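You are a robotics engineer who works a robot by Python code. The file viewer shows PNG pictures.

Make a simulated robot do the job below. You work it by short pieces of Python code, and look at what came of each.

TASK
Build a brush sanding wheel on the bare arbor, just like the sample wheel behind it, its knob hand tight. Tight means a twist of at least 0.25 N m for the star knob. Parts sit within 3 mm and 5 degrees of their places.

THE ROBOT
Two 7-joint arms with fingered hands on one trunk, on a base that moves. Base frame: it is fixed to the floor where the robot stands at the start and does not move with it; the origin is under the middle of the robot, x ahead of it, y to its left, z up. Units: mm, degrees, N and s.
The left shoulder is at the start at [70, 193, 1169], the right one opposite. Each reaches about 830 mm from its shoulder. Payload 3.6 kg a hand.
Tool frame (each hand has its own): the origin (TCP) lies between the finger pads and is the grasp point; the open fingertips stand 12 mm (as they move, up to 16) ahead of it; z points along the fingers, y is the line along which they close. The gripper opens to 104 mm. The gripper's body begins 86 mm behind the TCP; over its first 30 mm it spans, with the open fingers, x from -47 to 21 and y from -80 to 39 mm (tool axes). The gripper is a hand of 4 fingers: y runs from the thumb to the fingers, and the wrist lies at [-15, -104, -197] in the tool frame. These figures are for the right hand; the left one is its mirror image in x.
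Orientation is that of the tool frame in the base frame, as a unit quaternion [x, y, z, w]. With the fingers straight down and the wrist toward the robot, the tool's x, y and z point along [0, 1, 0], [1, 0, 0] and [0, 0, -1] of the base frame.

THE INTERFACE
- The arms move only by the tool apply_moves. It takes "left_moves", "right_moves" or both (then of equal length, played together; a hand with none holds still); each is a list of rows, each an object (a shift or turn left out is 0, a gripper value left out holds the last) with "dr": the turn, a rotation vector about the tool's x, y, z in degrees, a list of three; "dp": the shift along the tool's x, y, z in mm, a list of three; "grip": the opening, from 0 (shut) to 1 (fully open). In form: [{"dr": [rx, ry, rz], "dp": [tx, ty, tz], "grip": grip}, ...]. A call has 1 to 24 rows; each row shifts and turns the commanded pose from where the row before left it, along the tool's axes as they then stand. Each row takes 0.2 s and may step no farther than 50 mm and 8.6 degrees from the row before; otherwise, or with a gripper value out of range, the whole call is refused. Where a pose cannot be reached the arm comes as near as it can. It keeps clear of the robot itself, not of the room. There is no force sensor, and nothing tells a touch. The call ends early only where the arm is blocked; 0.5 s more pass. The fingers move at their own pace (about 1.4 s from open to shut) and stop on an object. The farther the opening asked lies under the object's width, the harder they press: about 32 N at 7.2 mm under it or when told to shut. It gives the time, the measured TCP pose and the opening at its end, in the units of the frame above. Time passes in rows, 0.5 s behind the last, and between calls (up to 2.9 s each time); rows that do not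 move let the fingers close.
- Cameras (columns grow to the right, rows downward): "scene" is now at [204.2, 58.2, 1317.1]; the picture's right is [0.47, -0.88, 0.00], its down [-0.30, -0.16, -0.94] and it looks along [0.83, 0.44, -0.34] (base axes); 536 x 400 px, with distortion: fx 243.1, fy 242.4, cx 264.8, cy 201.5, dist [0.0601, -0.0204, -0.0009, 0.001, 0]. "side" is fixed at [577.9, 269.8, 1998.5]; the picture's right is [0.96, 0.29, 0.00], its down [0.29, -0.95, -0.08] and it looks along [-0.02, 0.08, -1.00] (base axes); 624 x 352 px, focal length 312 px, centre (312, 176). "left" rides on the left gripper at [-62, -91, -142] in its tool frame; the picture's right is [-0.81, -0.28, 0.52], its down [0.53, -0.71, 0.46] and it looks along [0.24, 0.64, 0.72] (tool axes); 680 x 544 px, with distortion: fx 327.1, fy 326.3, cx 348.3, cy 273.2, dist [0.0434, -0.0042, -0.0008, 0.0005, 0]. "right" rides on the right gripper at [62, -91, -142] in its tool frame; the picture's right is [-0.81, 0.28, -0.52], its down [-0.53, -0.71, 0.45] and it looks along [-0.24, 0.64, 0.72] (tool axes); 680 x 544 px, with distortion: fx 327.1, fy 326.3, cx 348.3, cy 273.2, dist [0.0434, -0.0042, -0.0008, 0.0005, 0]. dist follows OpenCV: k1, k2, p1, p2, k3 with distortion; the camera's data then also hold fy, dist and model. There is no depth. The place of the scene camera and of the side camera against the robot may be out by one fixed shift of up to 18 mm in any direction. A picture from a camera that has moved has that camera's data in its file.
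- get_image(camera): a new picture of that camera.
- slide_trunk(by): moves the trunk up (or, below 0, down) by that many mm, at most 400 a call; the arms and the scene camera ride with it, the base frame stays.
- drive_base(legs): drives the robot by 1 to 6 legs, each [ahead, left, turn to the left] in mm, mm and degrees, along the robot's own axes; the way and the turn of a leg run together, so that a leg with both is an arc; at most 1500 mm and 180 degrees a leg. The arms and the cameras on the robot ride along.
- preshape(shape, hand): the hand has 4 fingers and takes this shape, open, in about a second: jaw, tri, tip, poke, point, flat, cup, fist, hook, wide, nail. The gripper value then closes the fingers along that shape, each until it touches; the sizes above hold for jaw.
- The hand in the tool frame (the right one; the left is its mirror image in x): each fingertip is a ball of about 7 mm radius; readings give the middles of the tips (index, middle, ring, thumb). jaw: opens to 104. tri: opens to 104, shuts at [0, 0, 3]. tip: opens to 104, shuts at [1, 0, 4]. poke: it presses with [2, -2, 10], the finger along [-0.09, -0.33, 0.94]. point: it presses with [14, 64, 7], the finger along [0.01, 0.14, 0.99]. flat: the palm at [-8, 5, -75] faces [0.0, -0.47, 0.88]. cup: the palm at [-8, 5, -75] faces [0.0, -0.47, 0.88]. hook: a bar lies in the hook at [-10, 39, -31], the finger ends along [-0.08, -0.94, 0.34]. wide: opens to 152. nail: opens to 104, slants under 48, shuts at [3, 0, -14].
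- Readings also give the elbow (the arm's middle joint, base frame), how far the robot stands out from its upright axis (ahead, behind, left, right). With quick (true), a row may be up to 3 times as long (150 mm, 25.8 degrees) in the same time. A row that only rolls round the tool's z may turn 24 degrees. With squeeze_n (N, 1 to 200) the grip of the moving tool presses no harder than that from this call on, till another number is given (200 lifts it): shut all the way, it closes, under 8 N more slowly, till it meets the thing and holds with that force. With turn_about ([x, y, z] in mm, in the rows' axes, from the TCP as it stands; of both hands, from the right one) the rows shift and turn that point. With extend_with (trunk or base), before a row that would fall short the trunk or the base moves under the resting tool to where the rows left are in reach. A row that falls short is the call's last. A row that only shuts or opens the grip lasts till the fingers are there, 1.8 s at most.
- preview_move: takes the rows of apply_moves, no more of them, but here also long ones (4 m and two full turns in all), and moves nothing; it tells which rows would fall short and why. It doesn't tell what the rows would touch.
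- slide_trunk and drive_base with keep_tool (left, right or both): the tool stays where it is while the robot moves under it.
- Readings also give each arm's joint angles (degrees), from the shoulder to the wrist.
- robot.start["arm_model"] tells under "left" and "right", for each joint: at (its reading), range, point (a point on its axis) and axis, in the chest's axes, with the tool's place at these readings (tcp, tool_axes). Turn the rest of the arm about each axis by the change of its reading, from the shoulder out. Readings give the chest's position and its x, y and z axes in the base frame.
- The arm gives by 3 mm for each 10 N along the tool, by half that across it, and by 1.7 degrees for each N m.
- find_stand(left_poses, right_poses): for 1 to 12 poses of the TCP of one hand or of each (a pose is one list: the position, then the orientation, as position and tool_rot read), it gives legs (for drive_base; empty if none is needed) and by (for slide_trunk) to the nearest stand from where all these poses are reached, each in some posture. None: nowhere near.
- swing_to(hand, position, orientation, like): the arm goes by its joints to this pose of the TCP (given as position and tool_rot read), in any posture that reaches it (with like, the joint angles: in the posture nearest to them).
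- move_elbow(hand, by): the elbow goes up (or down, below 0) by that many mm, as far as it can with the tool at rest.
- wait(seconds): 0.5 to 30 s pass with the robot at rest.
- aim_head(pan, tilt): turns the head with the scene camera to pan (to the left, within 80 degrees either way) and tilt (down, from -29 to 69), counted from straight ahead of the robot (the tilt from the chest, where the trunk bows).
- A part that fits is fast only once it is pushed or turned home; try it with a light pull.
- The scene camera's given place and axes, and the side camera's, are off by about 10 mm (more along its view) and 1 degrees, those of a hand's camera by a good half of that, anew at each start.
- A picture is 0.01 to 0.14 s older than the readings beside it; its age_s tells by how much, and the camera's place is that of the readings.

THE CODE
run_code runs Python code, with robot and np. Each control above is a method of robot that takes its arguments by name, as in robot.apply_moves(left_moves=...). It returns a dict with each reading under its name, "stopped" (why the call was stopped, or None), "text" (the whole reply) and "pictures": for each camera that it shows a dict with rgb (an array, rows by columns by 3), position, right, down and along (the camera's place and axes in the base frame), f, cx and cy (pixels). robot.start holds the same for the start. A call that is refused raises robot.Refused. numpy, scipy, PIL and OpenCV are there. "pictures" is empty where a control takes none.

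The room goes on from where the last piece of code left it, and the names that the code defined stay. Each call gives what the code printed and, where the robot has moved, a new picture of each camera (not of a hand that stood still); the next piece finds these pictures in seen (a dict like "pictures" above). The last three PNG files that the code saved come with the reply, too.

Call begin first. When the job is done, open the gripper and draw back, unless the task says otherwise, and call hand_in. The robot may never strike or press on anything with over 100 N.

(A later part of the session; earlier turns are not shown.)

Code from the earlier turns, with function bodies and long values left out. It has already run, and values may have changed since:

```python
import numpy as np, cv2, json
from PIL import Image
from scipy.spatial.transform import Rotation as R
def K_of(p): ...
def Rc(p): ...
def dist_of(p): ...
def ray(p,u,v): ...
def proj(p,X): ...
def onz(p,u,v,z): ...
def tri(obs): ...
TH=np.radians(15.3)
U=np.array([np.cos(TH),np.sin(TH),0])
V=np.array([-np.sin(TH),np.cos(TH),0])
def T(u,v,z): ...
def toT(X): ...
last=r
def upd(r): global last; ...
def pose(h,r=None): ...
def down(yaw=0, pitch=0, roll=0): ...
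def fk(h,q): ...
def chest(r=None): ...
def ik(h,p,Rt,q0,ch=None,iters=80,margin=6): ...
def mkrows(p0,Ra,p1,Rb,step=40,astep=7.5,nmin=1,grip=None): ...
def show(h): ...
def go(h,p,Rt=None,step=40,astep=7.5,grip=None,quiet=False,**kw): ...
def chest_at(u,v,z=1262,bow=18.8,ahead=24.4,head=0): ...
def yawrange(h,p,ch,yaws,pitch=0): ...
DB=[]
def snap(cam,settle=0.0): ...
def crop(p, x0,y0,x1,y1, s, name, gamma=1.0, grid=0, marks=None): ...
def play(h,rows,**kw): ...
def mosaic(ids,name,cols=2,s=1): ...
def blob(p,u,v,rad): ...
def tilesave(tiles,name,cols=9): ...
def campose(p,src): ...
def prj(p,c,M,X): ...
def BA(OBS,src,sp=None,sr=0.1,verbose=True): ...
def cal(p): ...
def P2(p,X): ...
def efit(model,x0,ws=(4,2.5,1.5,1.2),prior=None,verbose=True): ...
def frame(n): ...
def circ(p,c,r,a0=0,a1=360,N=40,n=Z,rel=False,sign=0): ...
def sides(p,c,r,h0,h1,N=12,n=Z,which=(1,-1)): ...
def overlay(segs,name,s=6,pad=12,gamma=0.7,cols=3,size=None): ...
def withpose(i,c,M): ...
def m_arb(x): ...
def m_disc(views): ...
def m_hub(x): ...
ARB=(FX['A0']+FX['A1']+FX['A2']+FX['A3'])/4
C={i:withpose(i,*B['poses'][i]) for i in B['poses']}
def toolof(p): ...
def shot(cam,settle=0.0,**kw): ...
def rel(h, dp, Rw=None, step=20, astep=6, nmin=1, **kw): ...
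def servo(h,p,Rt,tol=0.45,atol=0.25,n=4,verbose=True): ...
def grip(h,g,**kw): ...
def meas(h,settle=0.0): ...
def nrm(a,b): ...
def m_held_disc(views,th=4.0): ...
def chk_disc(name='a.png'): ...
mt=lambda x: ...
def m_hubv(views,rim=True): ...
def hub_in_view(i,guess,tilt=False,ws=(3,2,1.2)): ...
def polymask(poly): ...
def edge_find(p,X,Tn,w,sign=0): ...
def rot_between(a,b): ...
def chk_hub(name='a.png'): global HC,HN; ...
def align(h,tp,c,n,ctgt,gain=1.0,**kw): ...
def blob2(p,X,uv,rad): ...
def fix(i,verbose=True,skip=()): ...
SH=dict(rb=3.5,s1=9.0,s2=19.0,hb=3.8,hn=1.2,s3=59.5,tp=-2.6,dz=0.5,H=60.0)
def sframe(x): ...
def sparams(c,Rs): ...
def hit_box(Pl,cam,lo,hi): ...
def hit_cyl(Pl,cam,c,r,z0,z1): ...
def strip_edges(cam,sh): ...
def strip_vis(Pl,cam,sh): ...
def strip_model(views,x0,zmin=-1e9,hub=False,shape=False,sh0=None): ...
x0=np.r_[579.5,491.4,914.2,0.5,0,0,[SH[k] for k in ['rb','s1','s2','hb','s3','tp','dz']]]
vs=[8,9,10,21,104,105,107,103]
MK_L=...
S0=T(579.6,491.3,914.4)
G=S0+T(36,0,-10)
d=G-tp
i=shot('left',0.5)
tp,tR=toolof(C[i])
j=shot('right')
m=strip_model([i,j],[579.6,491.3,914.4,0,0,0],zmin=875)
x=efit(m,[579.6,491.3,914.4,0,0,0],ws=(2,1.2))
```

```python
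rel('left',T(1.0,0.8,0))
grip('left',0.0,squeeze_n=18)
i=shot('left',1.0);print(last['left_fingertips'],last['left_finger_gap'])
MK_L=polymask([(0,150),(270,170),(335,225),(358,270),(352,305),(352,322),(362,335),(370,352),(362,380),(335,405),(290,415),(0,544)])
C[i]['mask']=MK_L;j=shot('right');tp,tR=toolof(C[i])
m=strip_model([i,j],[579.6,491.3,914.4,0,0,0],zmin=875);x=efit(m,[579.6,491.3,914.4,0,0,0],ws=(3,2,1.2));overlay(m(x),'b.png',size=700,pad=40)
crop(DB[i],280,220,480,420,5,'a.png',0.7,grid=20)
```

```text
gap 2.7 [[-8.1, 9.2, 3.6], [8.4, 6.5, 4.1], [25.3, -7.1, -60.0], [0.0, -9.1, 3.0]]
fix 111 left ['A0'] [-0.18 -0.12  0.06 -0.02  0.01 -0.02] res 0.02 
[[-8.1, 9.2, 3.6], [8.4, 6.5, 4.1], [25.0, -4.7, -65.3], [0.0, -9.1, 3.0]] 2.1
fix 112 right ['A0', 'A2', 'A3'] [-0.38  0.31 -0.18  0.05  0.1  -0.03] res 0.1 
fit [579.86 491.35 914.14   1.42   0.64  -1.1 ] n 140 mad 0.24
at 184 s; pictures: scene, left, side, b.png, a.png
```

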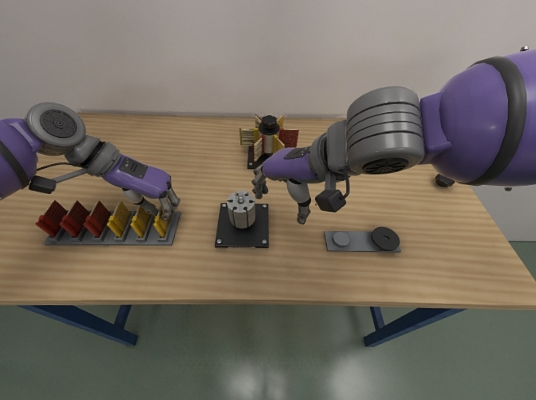

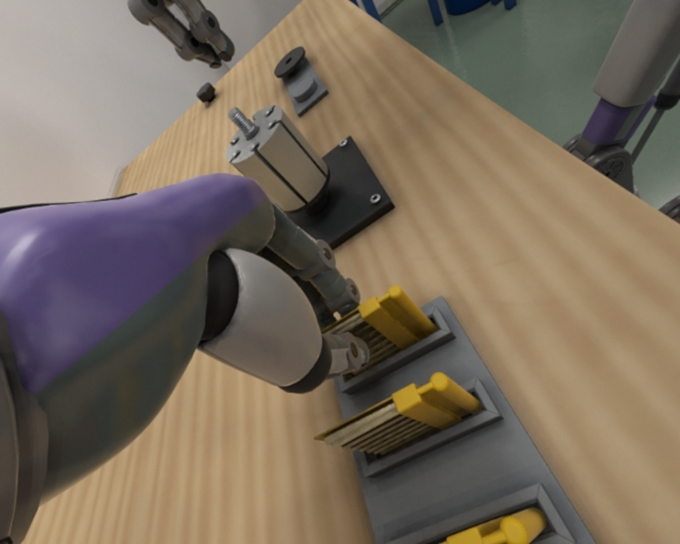

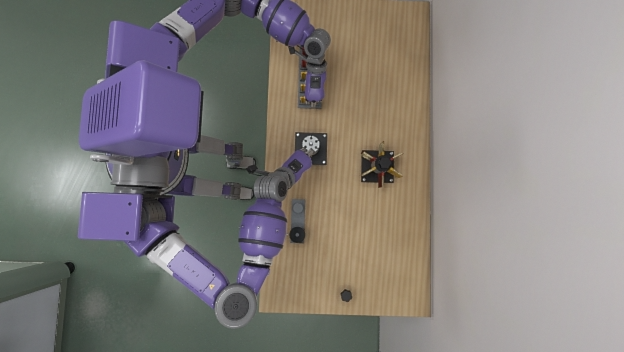

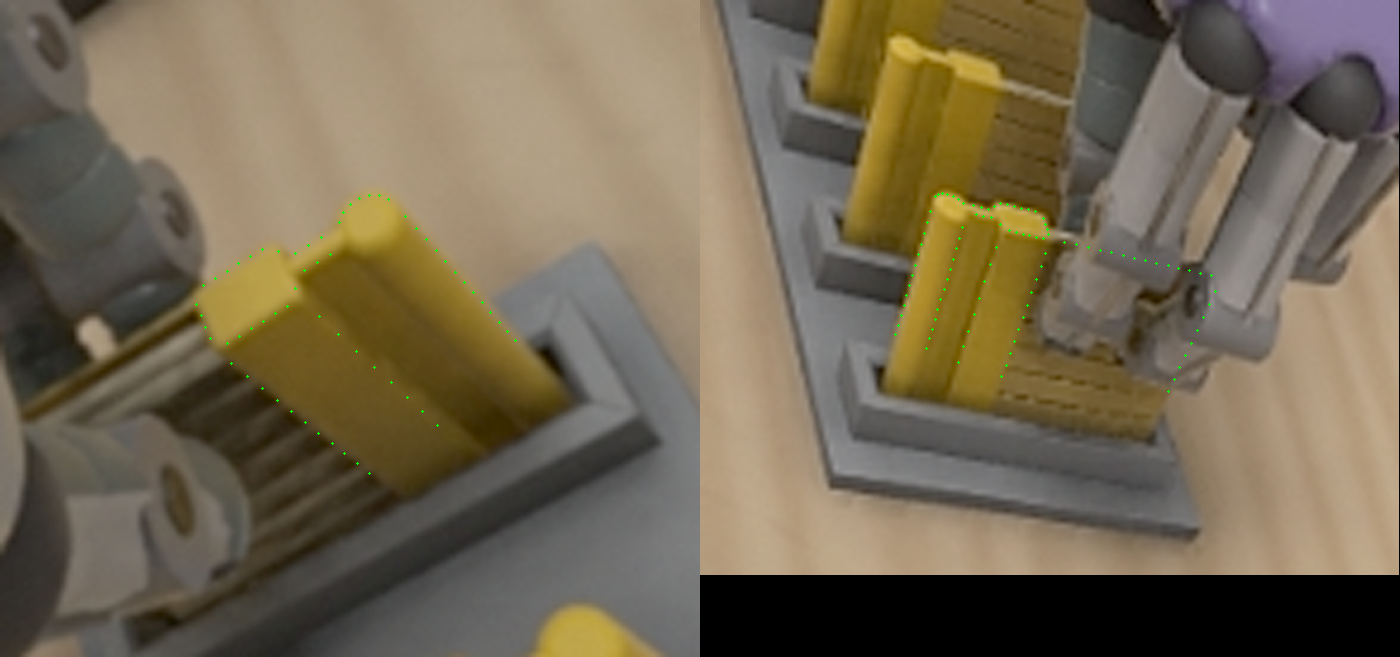

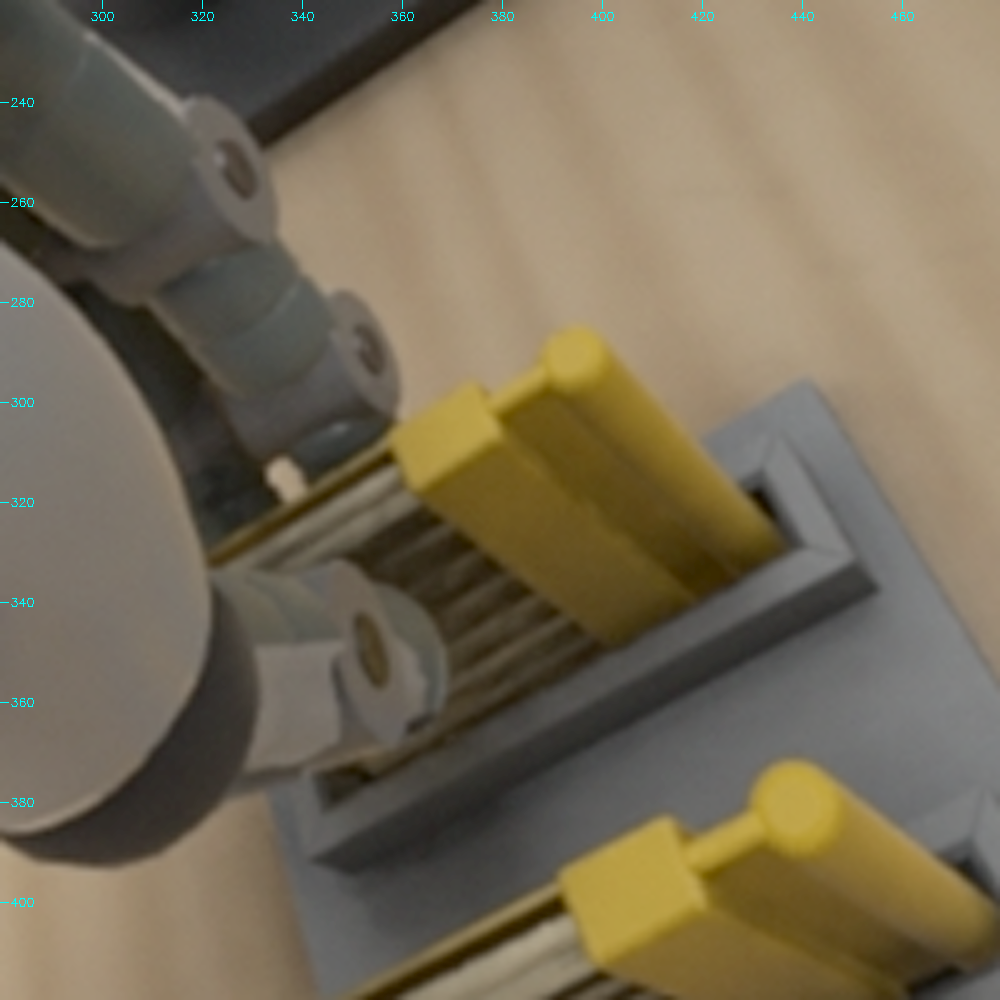

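```python
c,Rs=sframe(x);SC=tR.inv().apply(c-tp);SR=tR.inv()*Rs;print(SC,SR.as_matrix())
rel('left',[0,0,18],step=3);rel('left',[0,0,90],step=15)
MK_L=polymask([(0,150),(270,170),(335,225),(358,275),(360,302),(356,312),(350,330),(364,338),(372,352),(362,372),(335,380),(290,395),(0,544)])
def strip_now(name='a.png',ws=(3,2,1.2),hub=False,other=True,verbose=True,zmin=-1e9):
    global SC,SR
    i=shot('left',0.6,verbose=False);C[i]['mask']=MK_L;tp,tR=toolof(C[i]);vs=[i]
    if other: vs.append(shot('right',verbose=False))
    x0=sparams(tp+tR.apply(SC),tR*SR)
    m=strip_model(vs,x0,hub=hub,zmin=zmin);x=efit(m,x0,ws=ws,verbose=verbose)
    if name: overlay(m(x),name,size=700,pad=30)
    c,Rs=sframe(x);SC=tR.inv().apply(c-tp);SR=tR.inv()*Rs
    if verbose: print(' in hand',SC,(R.from_euler('x',180,degrees=True)*SR).as_rotvec(degrees=True),[C[k]['used'] for k in vs])
    return x,tp,tR,vs
x,tp,tR,vs=strip_now(other=False)
go('right',T(570,200,950),down(22),step=20)
```

```text
[-35.94   1.48  -9.69] [[ 1.   -0.03 -0.02]
 [-0.03 -1.    0.01]
 [-0.02 -0.01 -1.  ]]
fit [ 580.24  491.64 1021.63    2.84   -0.06   -0.66] n 92 mad 0.15
 in hand [-36.04   1.55 -10.82] [ 0.15 -0.92  2.86] [['A0', 'A3']]
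right T [570.55 200.97 950.5 ] yaw 22.0 z [0.001, 0.001, -1.0] gap 77.1 q [98.5, 44.8, -103.4, 132.0, -146.1, 68.7, -101.9] t 189.1
   err [0.55 0.97 0.5 ] 0.12 deg
at 189 s; pictures: scene, right, left, side, a.png
```

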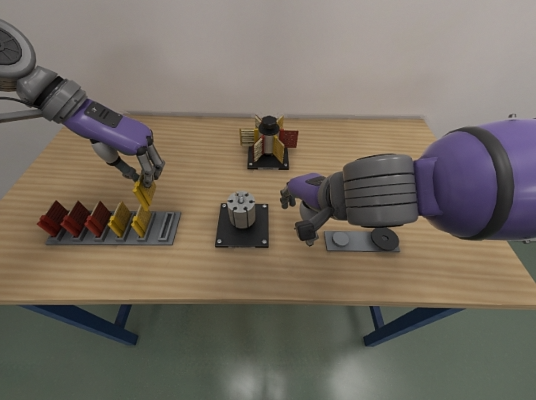

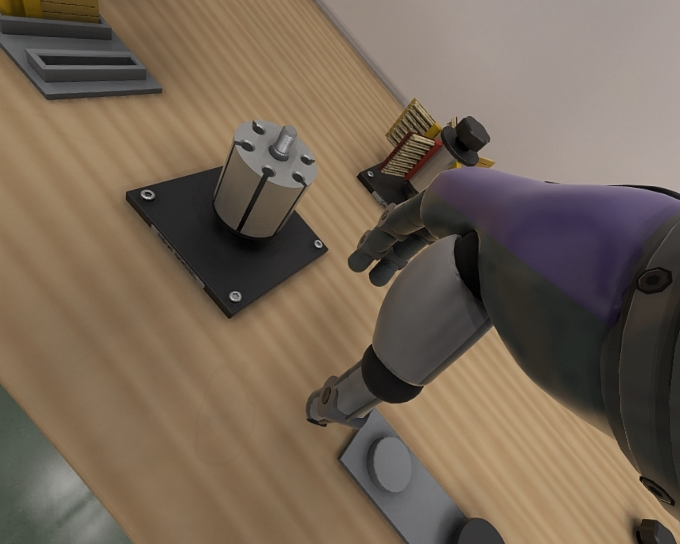

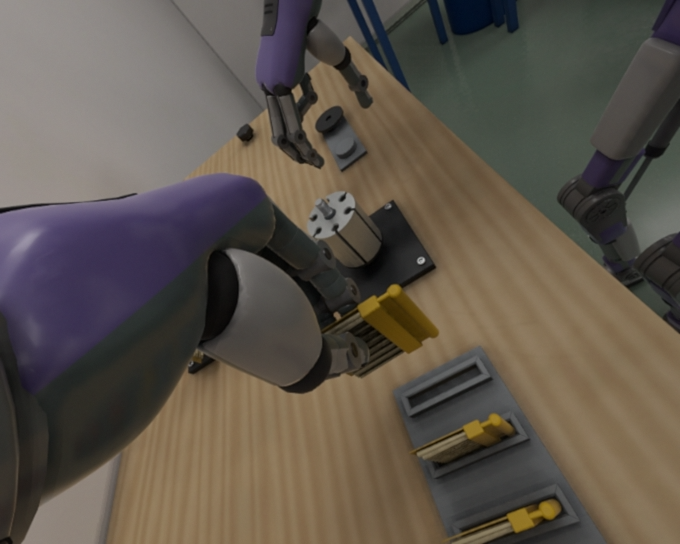

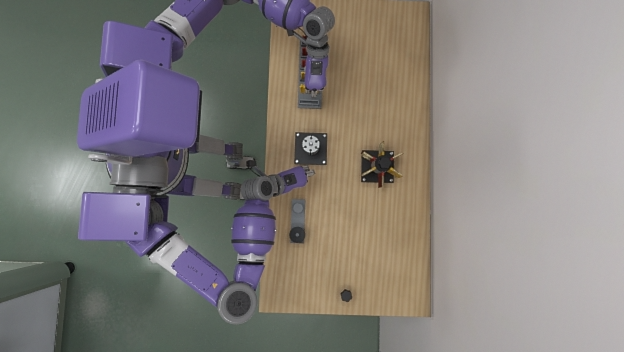

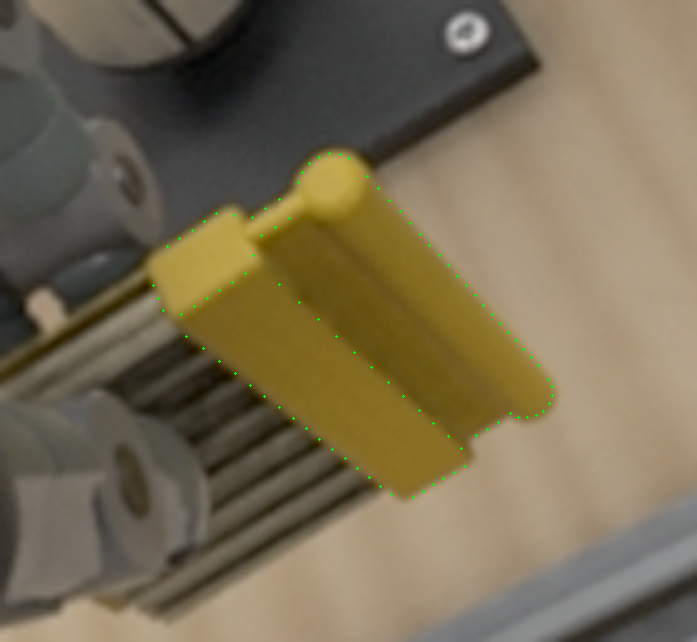

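```python
go('right',T(630,170,975),down(46),step=20)
j=shot('right',0.5)
def m_hubtop(views,rims=True):
    def m(x):
        u,v,z,ang=x[:4];out=[];c=T(u,v,z)
        for i in views:
            p=C[i]
            if rims: out+=[circ(p,c,29,N=48)]
            for k in range(6):
                t=np.radians(ang+60*k); out+=[circ(p,c+21.1*(np.cos(t)*U+np.sin(t)*V),4.55,-80,80,8,rel=True)]
        return out
    return m
HUBX=efit(m_hubv([j,103,104]),[621,316.7,943.5,29],ws=(2,1.2))
def slot(ang,z=0,hub=None):
    hub=HUBX if hub is None else hub
    return T(hub[0]+21.1*np.cos(np.radians(ang)),hub[1]+21.1*np.sin(np.radians(ang)),hub[2]+z)
def tool_for(ang,h,off=(0,0)):
    # tool pose that holds the strip over the slot at ang with its lower end h over the hub's top
    Rs=R.from_euler('z',np.degrees(TH)+ang,degrees=True); c=slot(ang,h+60)+Rs.apply([off[0],off[1],0])
    tR=Rs*SR.inv(); return c-tR.apply(SC),tR
p,Rt=tool_for(HUBX[3],28)
go('left',p,Rt,step=15,astep=4)
p,Rt=tool_for(HUBX[3],8)
go('left',p,Rt,step=6,astep=4)
x,tp,tR,vs=strip_now(hub=True)
```

```text
right T [631.12 169.99 973.3 ] yaw 46.2 z [-0.008, -0.002, -1.0] gap 77.1 q [109.5, 50.4, -107.7, 116.3, -115.5, 41.1, -149.2] t 190.3
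   err [ 1.12 -0.01 -1.7 ] 0.53 deg
fix 114 right ['A0', 'A2', 'A3'] [-0.16 -1.04  0.29 -0.02  0.08 -0.01] res 0.2 
fit [620.95 317.03 944.08  28.89] n 415 mad 0.19
left T [ 670.17  343.43 1023.4 ] yaw -63.8 z [-0.011, -0.009, -1.0] gap 2.0 q [90.6, 45.7, -71.9, 101.0, 87.0, -60.8, -12.8] t 193.4
   err [-0.81 -0.89  2.72] 0.18 deg
left T [672.39 343.96 999.8 ] yaw -64.1 z [-0.011, -0.007, -1.0] gap 2.0 q [88.0, 45.5, -72.5, 99.9, 85.7, -58.6, -14.4] t 194.5
   err [ 1.41 -0.36 -0.88] 0.20 deg
fit [ 640.54  326.73 1010.79   27.96    0.69    0.28] n 186 mad 0.20
 in hand [-35.96   1.63 -10.42] [ 1.03 -0.49  1.96] [['A0', 'A1', 'A3'], ['A0', 'A2', 'A3']]
at 195 s; pictures: scene, right, left, side, a.png
```

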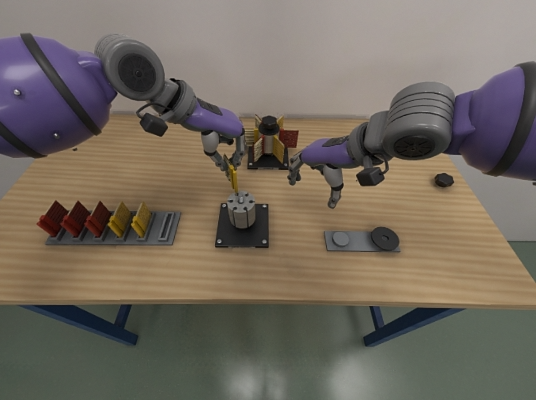

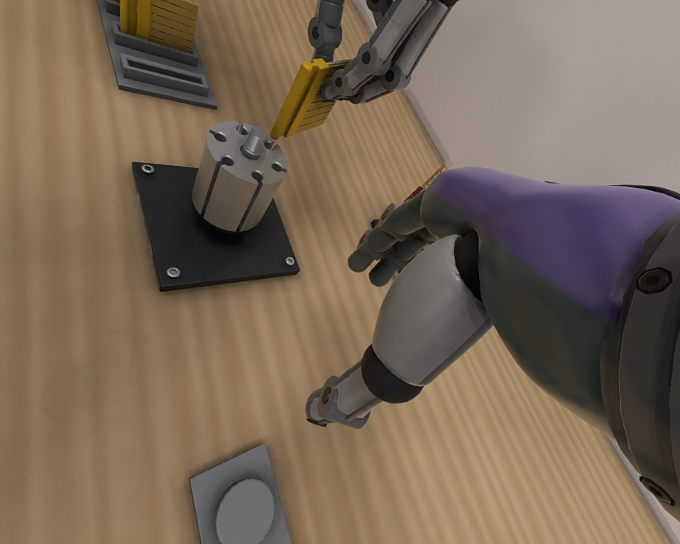

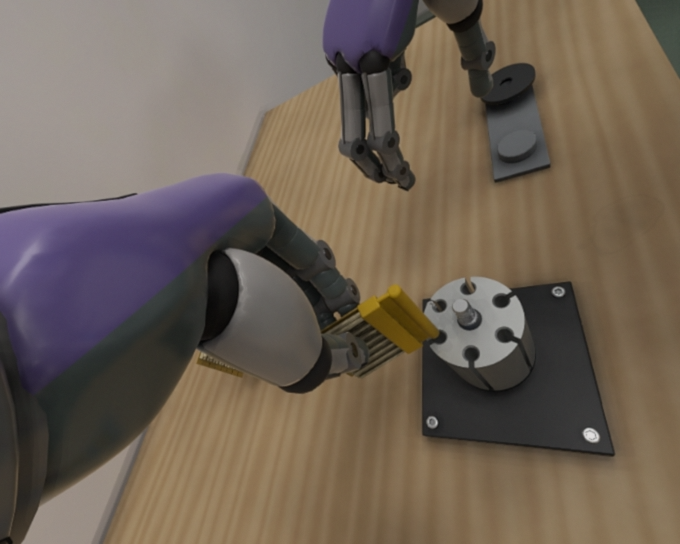

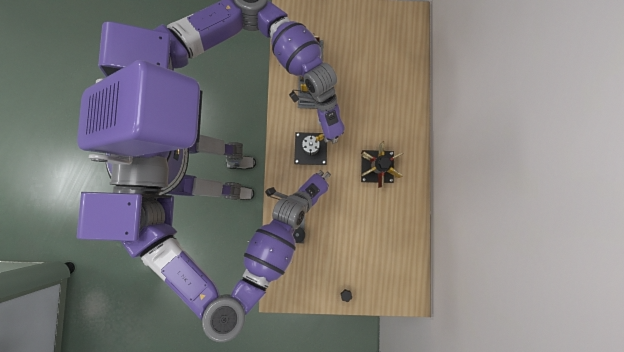

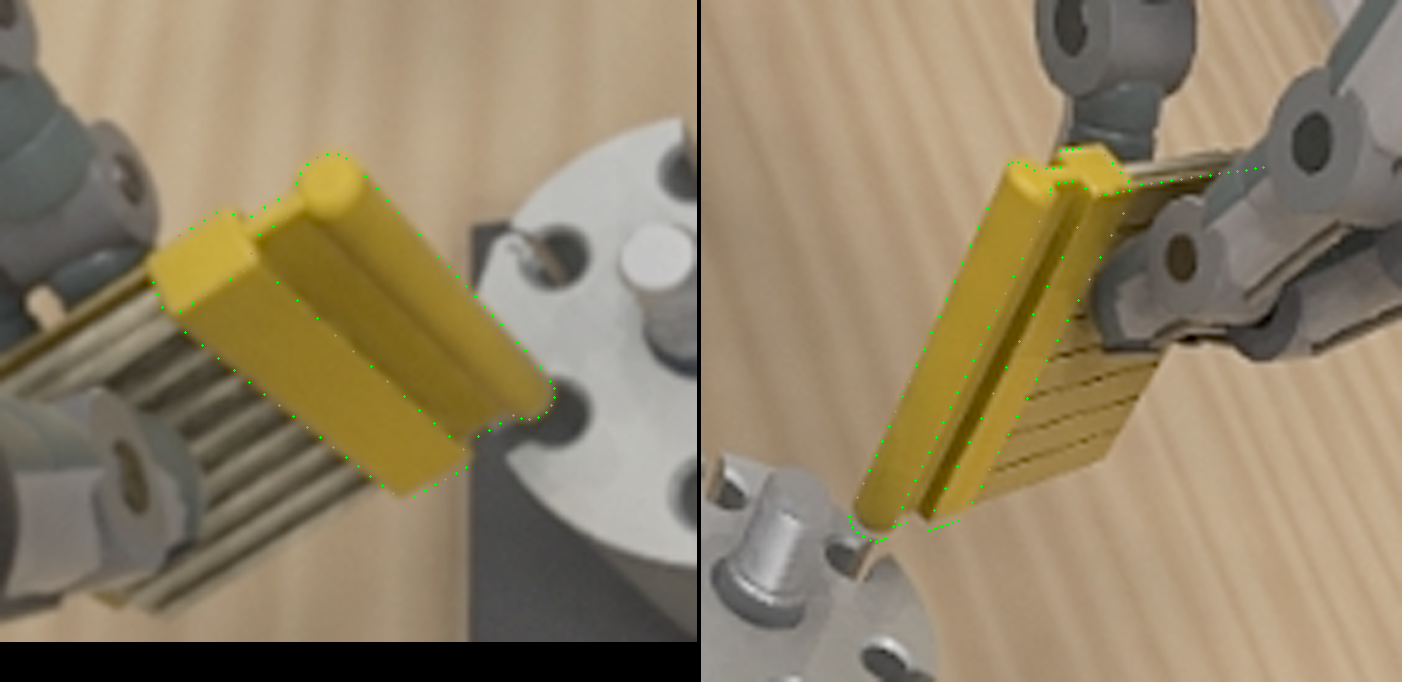

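```python
def strip_vis(Pl,cam,sh):
    e=0.15;H=sh['H']
    occ=hit_box(Pl,cam,[sh['s1']+e,-sh['hb']+e,-H+e],[sh['s2']-e,sh['hb']-e,-e])|hit_box(Pl,cam,[2,-sh['hn']+e,-H+e],[sh['s1']+1,sh['hn']-e,-e])
    occ|=hit_box(Pl,cam,[sh['s2']-1,sh['tp']+e,-H+1.5],[55,3.4,-1.5])|hit_cyl(Pl,cam,[0,0],sh['rb']-0.3,-H+0.5,-0.5)
    occ|=hit_box(Pl,cam,[sh['s2']-1,sh['tp']-0.01,-H+sh['dz']+e],[sh['s3']-e,sh['tp']+0.01,-sh['dz']-e])
    # fingers on the flap (both sides)
    occ|=hit_box(Pl,cam,[17,-26,-24],[56,-4.2,25])|hit_box(Pl,cam,[26,4.2,-24],[46,26,25])
    return ~occ
def strip_occ(W,cam,x,grow=0.8):
    c,Rs=sframe(x);Pl=Rs.inv().apply(W-c);cl=Rs.inv().apply(cam-c);H=SH['H']
    return hit_box(Pl,cl,[-3.3-grow,-3.9-grow,-H-grow],[61,3.9+grow,grow])
def hub_edges(i,hx,xs_list):
    p=C[i];c=T(*hx[:3]);segs=[circ(p,c,29,N=72),circ(p,c-[0,0,60],29,-70,70,16,rel=True)]+sides(p,c,29,-57,-3)
    for k in range(6):
        t=np.radians(hx[3]+60*k); segs+=[circ(p,c+21.1*(np.cos(t)*U+np.sin(t)*V),4.55,-80,80,10,rel=True)]
    return np.vstack([s[1] for s in segs]),np.vstack([s[2] for s in segs])
FILLED=[]   # slot offsets (deg, relative to the hub's angle) that hold a strip
def joint_model(vs,x0,hx0,fitH=False):
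    vis={};svis={}
    for i in vs:
        W,_=hub_edges(i,hx0,None);cam=C[i]['position']
        v=~strip_occ(W,cam,x0)&~hit_cyl(W,cam,ARB[:2],6.8,944.5,965.5)
        for a in FILLED:
            xs=np.r_[toT(slot(hx0[3]+a,-1.0,hx0)),hx0[3]+a,0,0];v&=~strip_occ(W,cam,xs,1.2)
            v&=np.linalg.norm(W-slot(hx0[3]+a,0,hx0),axis=1)>5.5
        uv=P2(C[i],W)
        if C[i].get('mask') is not None: v&=C[i]['mask'][np.clip(uv[:,1].astype(int),0,543),np.clip(uv[:,0].astype(int),0,679)]==0
        vis[i]=v
        c,Rs=sframe(x0);cl=Rs.inv().apply(cam-c);Pl,Tl=strip_edges(cl,SH);W=c+Rs.apply(Pl)
        v=strip_vis(Pl,cl,SH)&~hit_cyl(W,cam,ARB[:2],29.5,879,944.3)&~hit_cyl(W,cam,ARB[:2],6.5,940,965.5)
        for a in FILLED:
            xs=np.r_[toT(slot(hx0[3]+a,-1.0,hx0)),hx0[3]+a,0,0];v&=~strip_occ(W,cam,xs,1.0)
        uv=P2(C[i],W);v&=(uv[:,0]>3)&(uv[:,0]<676)&(uv[:,1]>3)&(uv[:,1]<540)
        if C[i].get('mask') is not None: v&=C[i]['mask'][np.clip(uv[:,1].astype(int),0,543),np.clip(uv[:,0].astype(int),0,679)]==0
        svis[i]=v
    def m(x):
        sh=dict(SH)
        if fitH: sh['H']=x[-1]
        c,Rs=sframe(x);out=[];hx=np.r_[hx0[:3],x[6]]
        for k,i in enumerate(vs):
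            o=T(*x[7+3*k:10+3*k])
            Pl,Tl=strip_edges(Rs.inv().apply(C[i]['position']-c),sh);out.append((C[i],c+o+Rs.apply(Pl[svis[i]]),Rs.apply(Tl[svis[i]])))
            W,Tw=hub_edges(i,hx,None);out.append((C[i],W[vis[i]]+o,Tw[vis[i]]))
        return out
    return m
m=joint_model(vs,x,HUBX,True)
xx=efit(m,np.r_[x,HUBX[3],np.zeros(6),59],ws=(2.5,1.5,1.2),prior=[9,9,9,9,9,9,9]+[0.25]*6+[5])
overlay(m(xx),'a.png',size=750,pad=10)
```

```text
fit [ 640.62  326.98 1010.88   27.31    0.59    0.43   29.     -0.17   -0.06   -0.      0.12    0.09   -0.03   58.62] n 523 mad 0.20
at 195 s; pictures: a.png
```

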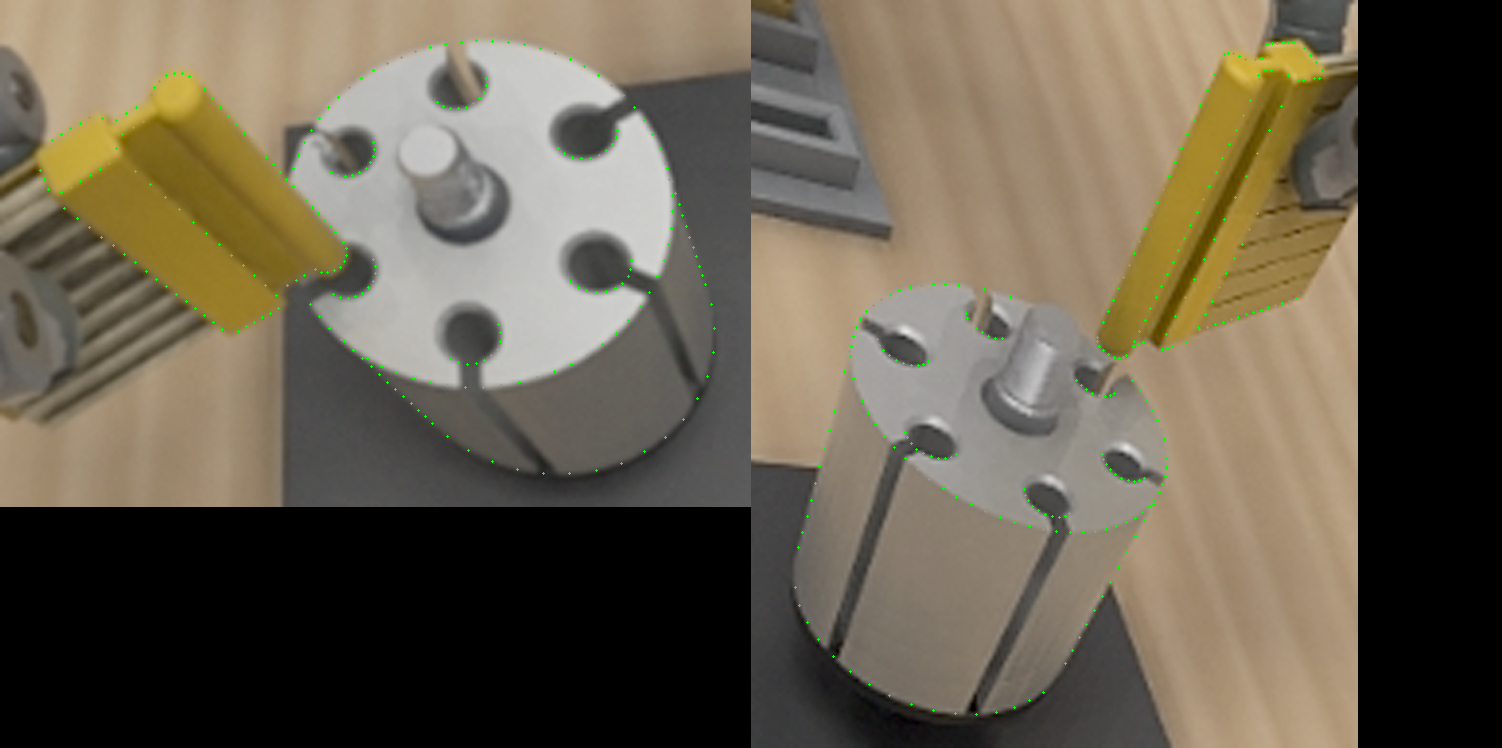

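```python
SH['H']=58.8
def tool_for(ang,h,off=(0,0)):
    Rs=R.from_euler('z',np.degrees(TH)+ang,degrees=True); c=slot(ang,h+SH['H'])+Rs.apply([off[0],off[1],0])
    tR=Rs*SR.inv(); return c-tR.apply(SC),tR
ST={}
def look(name='a.png',ws=(2.5,1.5,1.2),settle=0.5):
    global SC,SR,HUBX
    i=shot('left',settle,verbose=False);C[i]['mask']=MK_L;tp,tR=toolof(C[i]);j=shot('right',verbose=False)
    x0=sparams(tp+tR.apply(SC),tR*SR);hx=HUBX.copy()
    for w in (ws[:1],ws[1:]):
        m=joint_model([i,j],x0,hx)
        xx=efit(m,np.r_[x0,hx[3],np.zeros(6)],ws=w,prior=[3,3,3,2,2,2,3]+[0.3]*6,verbose=False);x0=xx[:6];hx[3]=xx[6]
    HUBX=hx
    if name: overlay(m(xx),name,size=750,pad=10)
    c,Rs=sframe(xx);SC0,SR0=SC,SR;SC=tR.inv().apply(c+T(*xx[7:10])-tp);SR=tR.inv()*Rs
    Rh=R.from_euler('z',np.degrees(TH)+hx[3],degrees=True)
    b=Rh.inv().apply(c+Rs.apply([0,0,-SH['H']])-slot(hx[3]));t=Rh.inv().apply(c-slot(hx[3]));ang=(Rh.inv()*Rs).as_rotvec(degrees=True)
    ST.update(tp=tp-T(*xx[7:10]),tR=tR,c=c,Rs=Rs,b=b,t=t,ang=ang,Rh=Rh,vs=(i,j),slip=SC-SC0,rslip=(SR0.inv()*SR).as_rotvec(degrees=True))
    print('bot',b,'top',t,'ang',ang,'hub %.1f'%hx[3],'| slip',ST['slip'],ST['rslip'])
    return ST
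def steer(h,gain=0.8,again=0.8,step=3,off=(0,0),pivot=None):
    # bring the strip's lower end to height h over the hub's top, upright and centred
    c,Rs,Rh,tp=ST['c'],ST['Rs'],ST['Rh'],ST['tp']
    Rw=R.from_rotvec((Rh*Rs.inv()).as_rotvec()*again)
    dep=max(0,-ST['b'][2]); loc=np.array([0,0,-SH['H']+dep])   # the point of the bead at the mouth of the hole
    b=c+Rs.apply(loc); e=slot(HUBX[3])+Rh.apply([off[0],off[1],0])-b
    bt=b+np.array([e[0]*gain,e[1]*gain,h-ST['b'][2]])
    d=bt-(tp+Rw.apply(b-tp))
    return rel('left',d,Rw,step=step)
look();steer(2.5,1,1)
for k in range(4):
    look()
    if np.abs(ST['b'][:2]).max()<0.45 and np.abs(ST['ang']).max()<1.0: break
    steer(2.5,0.7,0.7)
```

```text
bot [ 0.63 -0.12  8.13] top [ 0.95 -0.77 66.92] ang [ 0.62  0.32 -1.71] hub 29.0 | slip [-0.04 -0.24 -0.16] [-0.08  0.06 -0.71]
bot [0.63 0.4  2.19] top [ 1.47  0.43 60.98] ang [-0.03  0.82 -0.47] hub 29.0 | slip [ 0.23 -0.05 -0.27] [ 0.04  0.72 -0.17]
bot [-0.62  0.73  4.06] top [-0.29  1.   62.86] ang [-0.26  0.33  0.07] hub 29.0 | slip [-0.04 -0.07 -0.15] [-0.14 -0.03  0.02]
bot [0.13 0.06 2.09] top [ 0.23 -0.2  60.89] ang [ 0.26  0.09 -0.04] hub 29.0 | slip [0.02 0.03 0.03] [ 0.11  0.02 -0.11]
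at 199 s; pictures: scene, left, side, a.png
```

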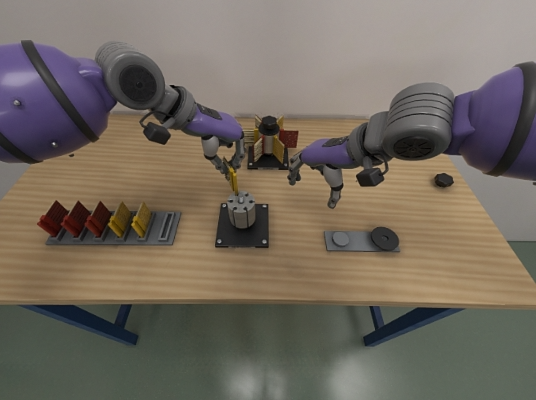

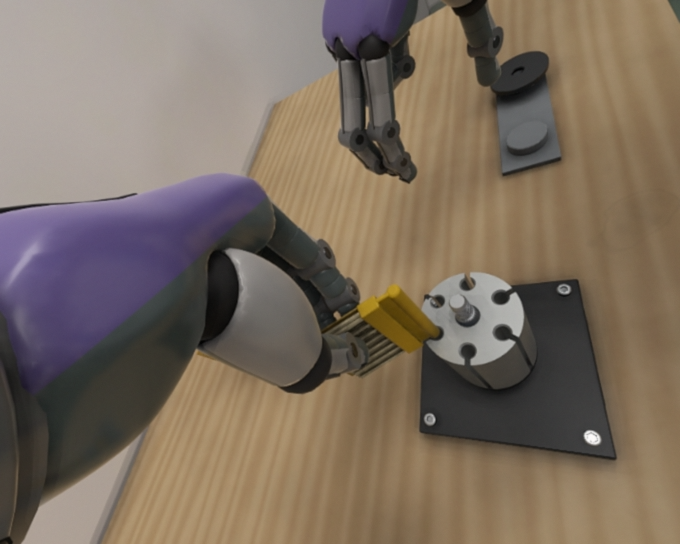

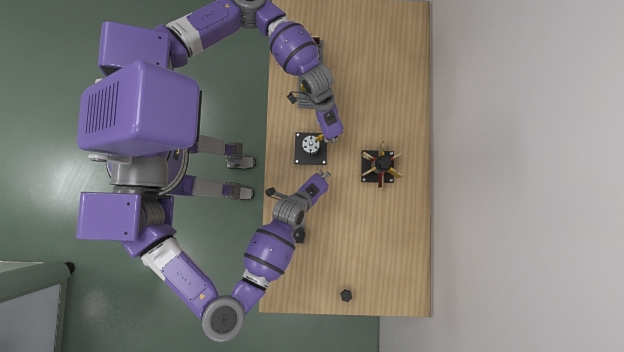

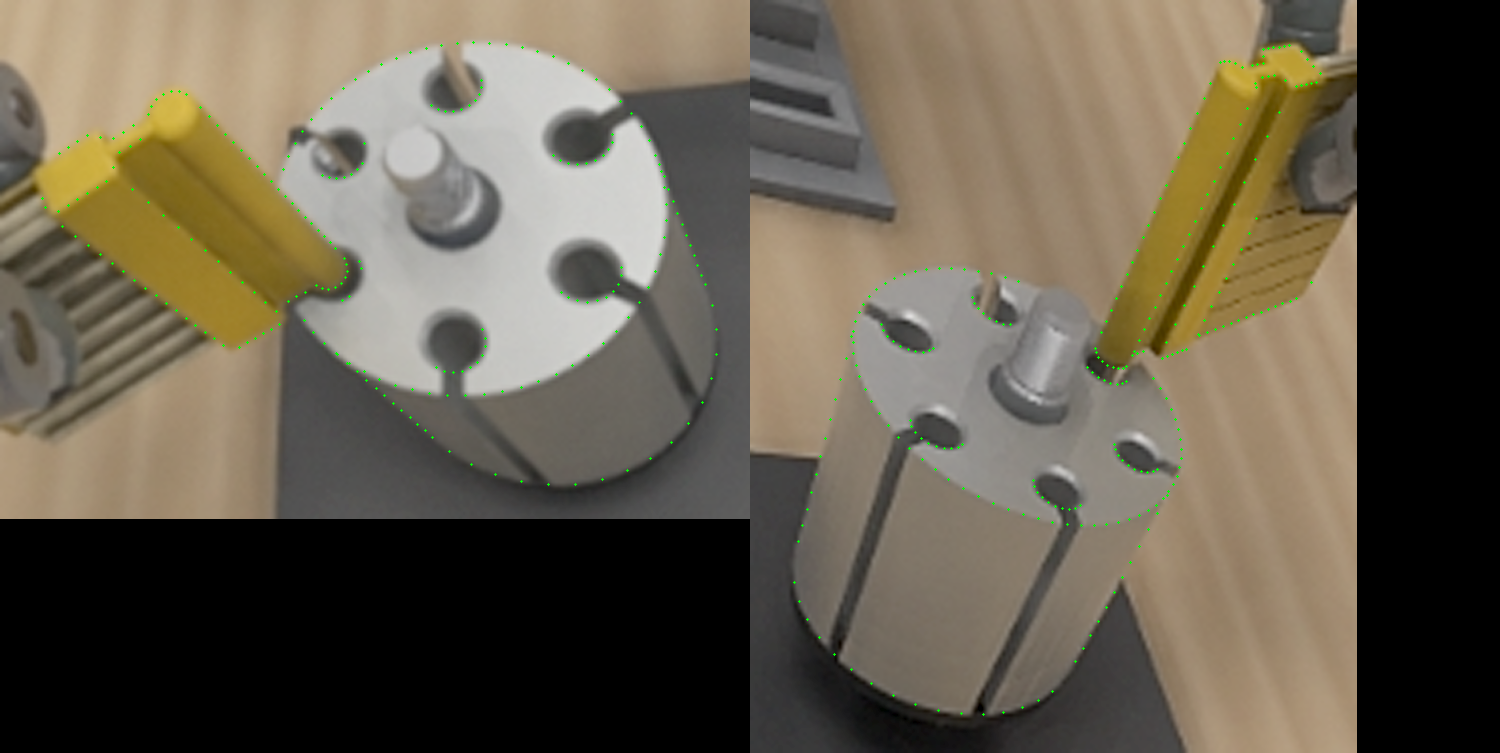

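```python
rel('left',[0,0,-5],step=1.5)
look()
```

```text
bot [-0.49 -0.6  -2.23] top [-0.31 -0.82 56.57] ang [0.21 0.17 0.3 ] hub 28.8 | slip [-0.02 -0.07 -0.07] [-0.02  0.02  0.13]
at 201 s; pictures: scene, left, side, a.png
```

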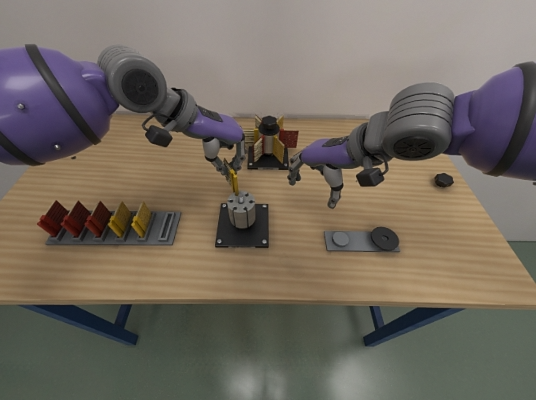

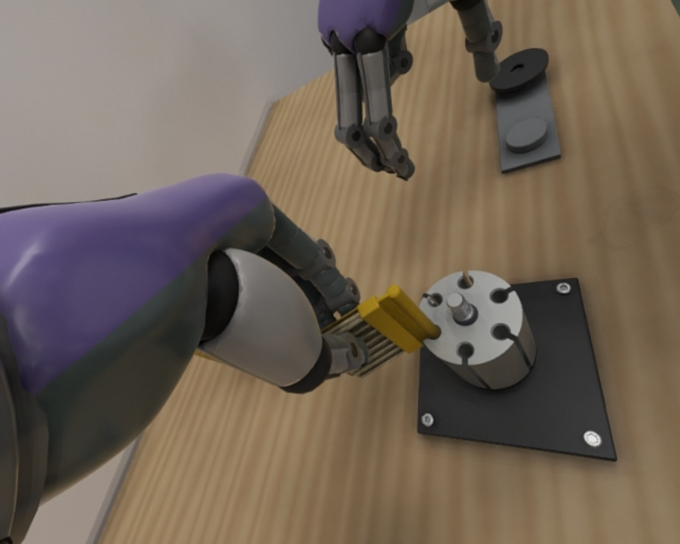

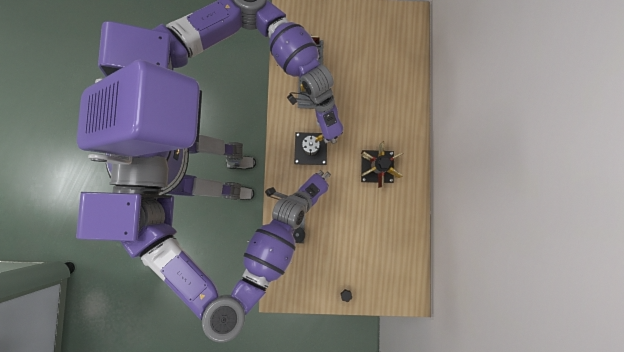

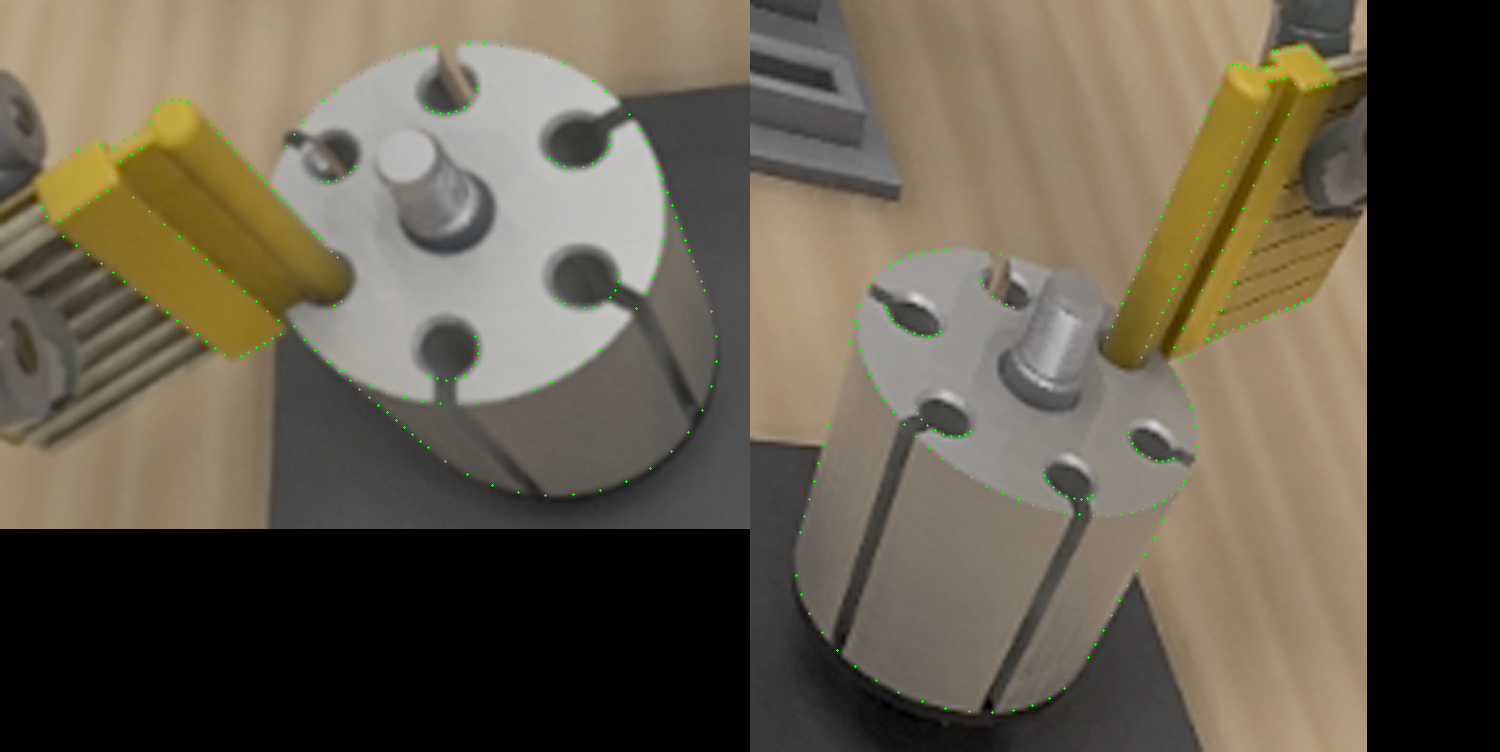

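```python
def slide(hs,name='a.png'):
    for h in hs:
        steer(h,0.5,0.4,step=2.5)
        look(name)
        if ST['b'][2]>h+2.5 or np.abs(ST['slip']).max()>1.3 or np.abs(ST['rslip']).max()>2.2:
            print('check: stuck or slipped');return False
    return True
slide([-8,-18,-30,-42,-54])
```

```text
bot [-0.35 -0.49 -6.87] top [ 0.75 -1.08 51.92] ang [ 0.57  1.07 -0.05] hub 28.8 | slip [ 0.19 -0.07 -0.4 ] [ 0.36  0.82 -0.36]
bot [ -0.81   0.22 -18.21] top [-0.6   0.1  40.59] ang [0.11 0.2  0.24] hub 29.0 | slip [-0.14  0.12  0.3 ] [-0.21 -0.41  0.5 ]
bot [ -0.66  -0.29 -30.13] top [ 0.09 -0.46 28.66] ang [0.17 0.73 0.22] hub 29.2 | slip [ 0.01  0.23 -0.58] [0.25 1.04 0.11]
bot [ -0.99   0.31 -41.47] top [-0.28  0.22 17.33] ang [0.1  0.69 0.31] hub 29.2 | slip [-0.11  0.09 -0.01] [-0.03 -0.06  0.15]
bot [ -0.46   0.2  -55.82] top [-0.39 -0.61  2.97] ang [0.79 0.06 1.23] hub 28.8 | slip [-0.19  0.62 -0.34] [0.46 0.14 0.98]
at 209 s; pictures: scene, left, side, a.png
```

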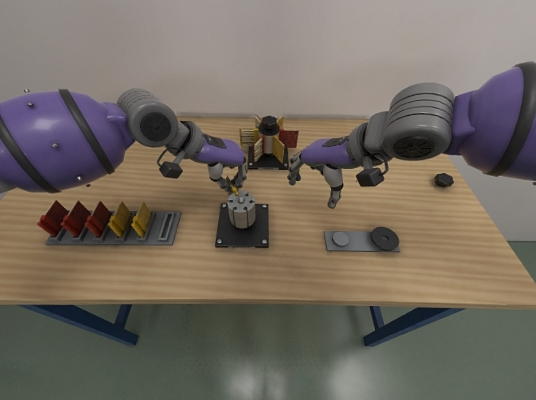

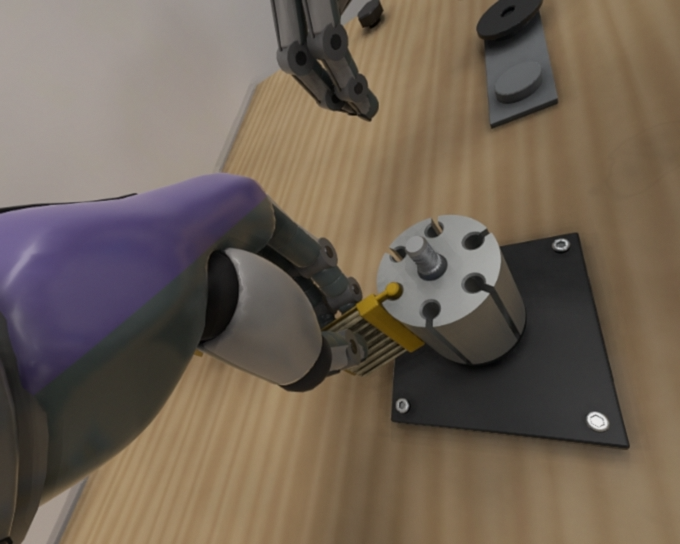

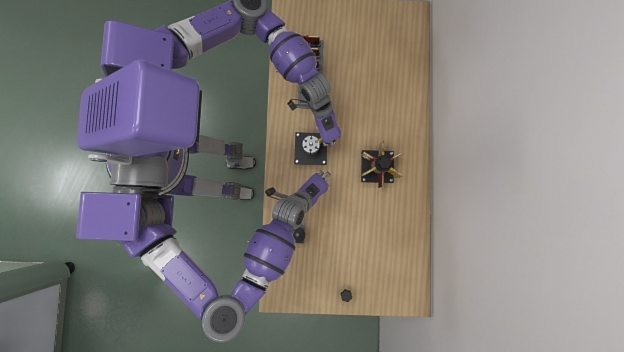

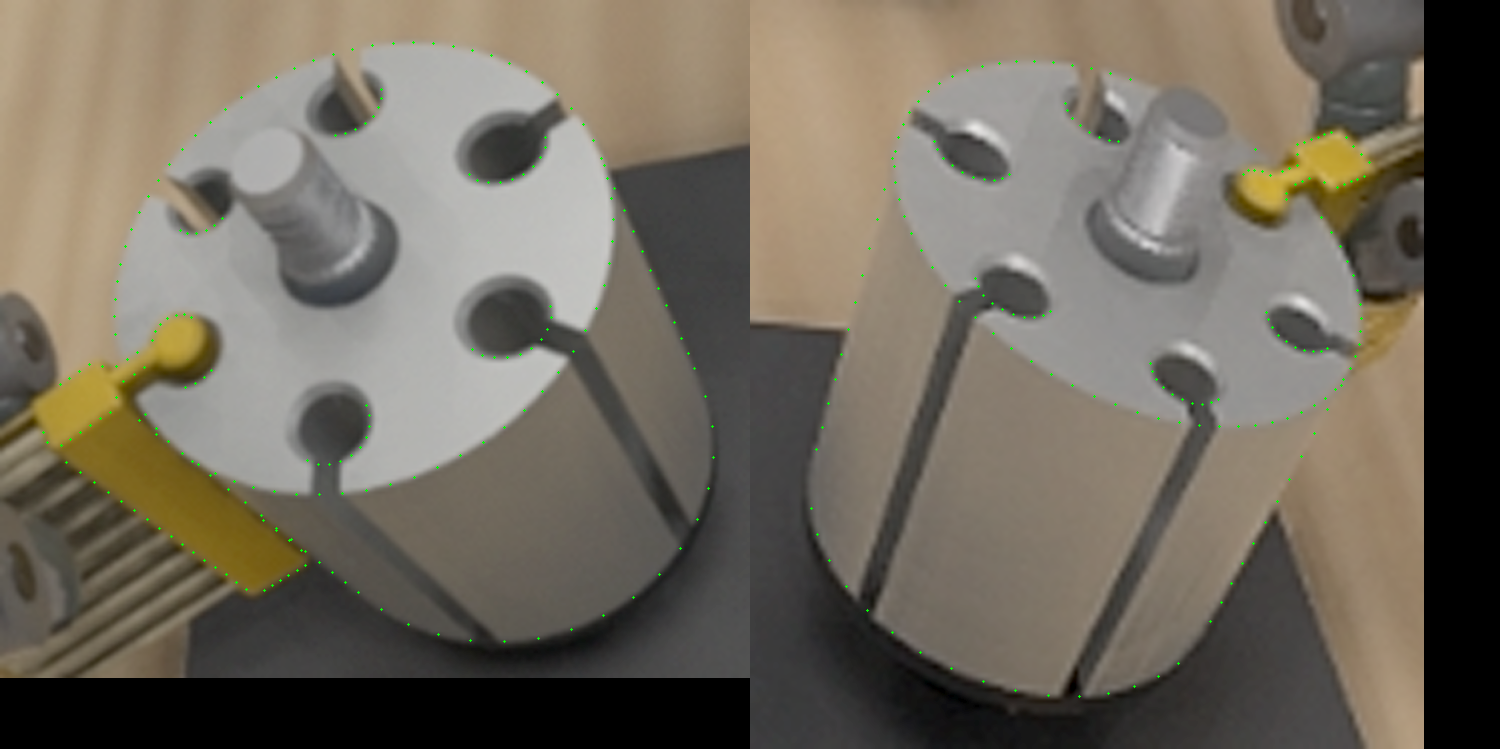

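```python
rel('left',[0,0,-5.2],step=1.3)
look('a.png')
def orbit(h,deg,astep=3.5,dz=0,center=None,**kw):
    center=ARB if center is None else center
    p0,Ra=pose(h);n=int(np.ceil(abs(deg)/astep));rows=[];pk,Rk=p0,Ra
    for k in range(1,n+1):
        Rw=R.from_euler('z',deg*k/n,degrees=True);pn=center+Rw.apply(p0-center)+[0,0,dz*k/n];Rn=Rw*Ra
        rows.append({'dp':Rk.inv().apply(pn-pk).tolist(),'dr':(Rk.inv()*Rn).as_rotvec(degrees=True).tolist()});pk,Rk=pn,Rn
    return play(h,rows,**kw)
if ST['t'][2]<0.3:
    grip('left',0.12)
    i=shot('left',0.5);j=shot('right')
    a=crop(C[i],320,200,540,400,4,None,0.8);b=crop(C[j],170,80,390,280,4,None,0.8);Image.fromarray(np.hstack([a,b])).save('b.png')
```

```text
bot [ -1.2    0.5  -58.74] top [ 1.29 -0.22  0.  ] ang [0.73 2.42 1.03] hub 28.6 | slip [ 2.92  0.09 -0.13] [ 0.    2.19 -0.41]
  gap 13.3 [[-9.4, 11.9, 2.9], [8.2, 13.5, 3.9], [24.9, -5.5, -61.2], [0.5, -12.9, 1.9]]
fix 139 left [] [0. 0. 0. 0. 0. 0.] res None 
fix 140 right ['A0', 'A2', 'A3'] [ 0.34  0.37 -0.01  0.08  0.02 -0.05] res 0.18
at 213 s; pictures: scene, left, side, a.png, b.png
```

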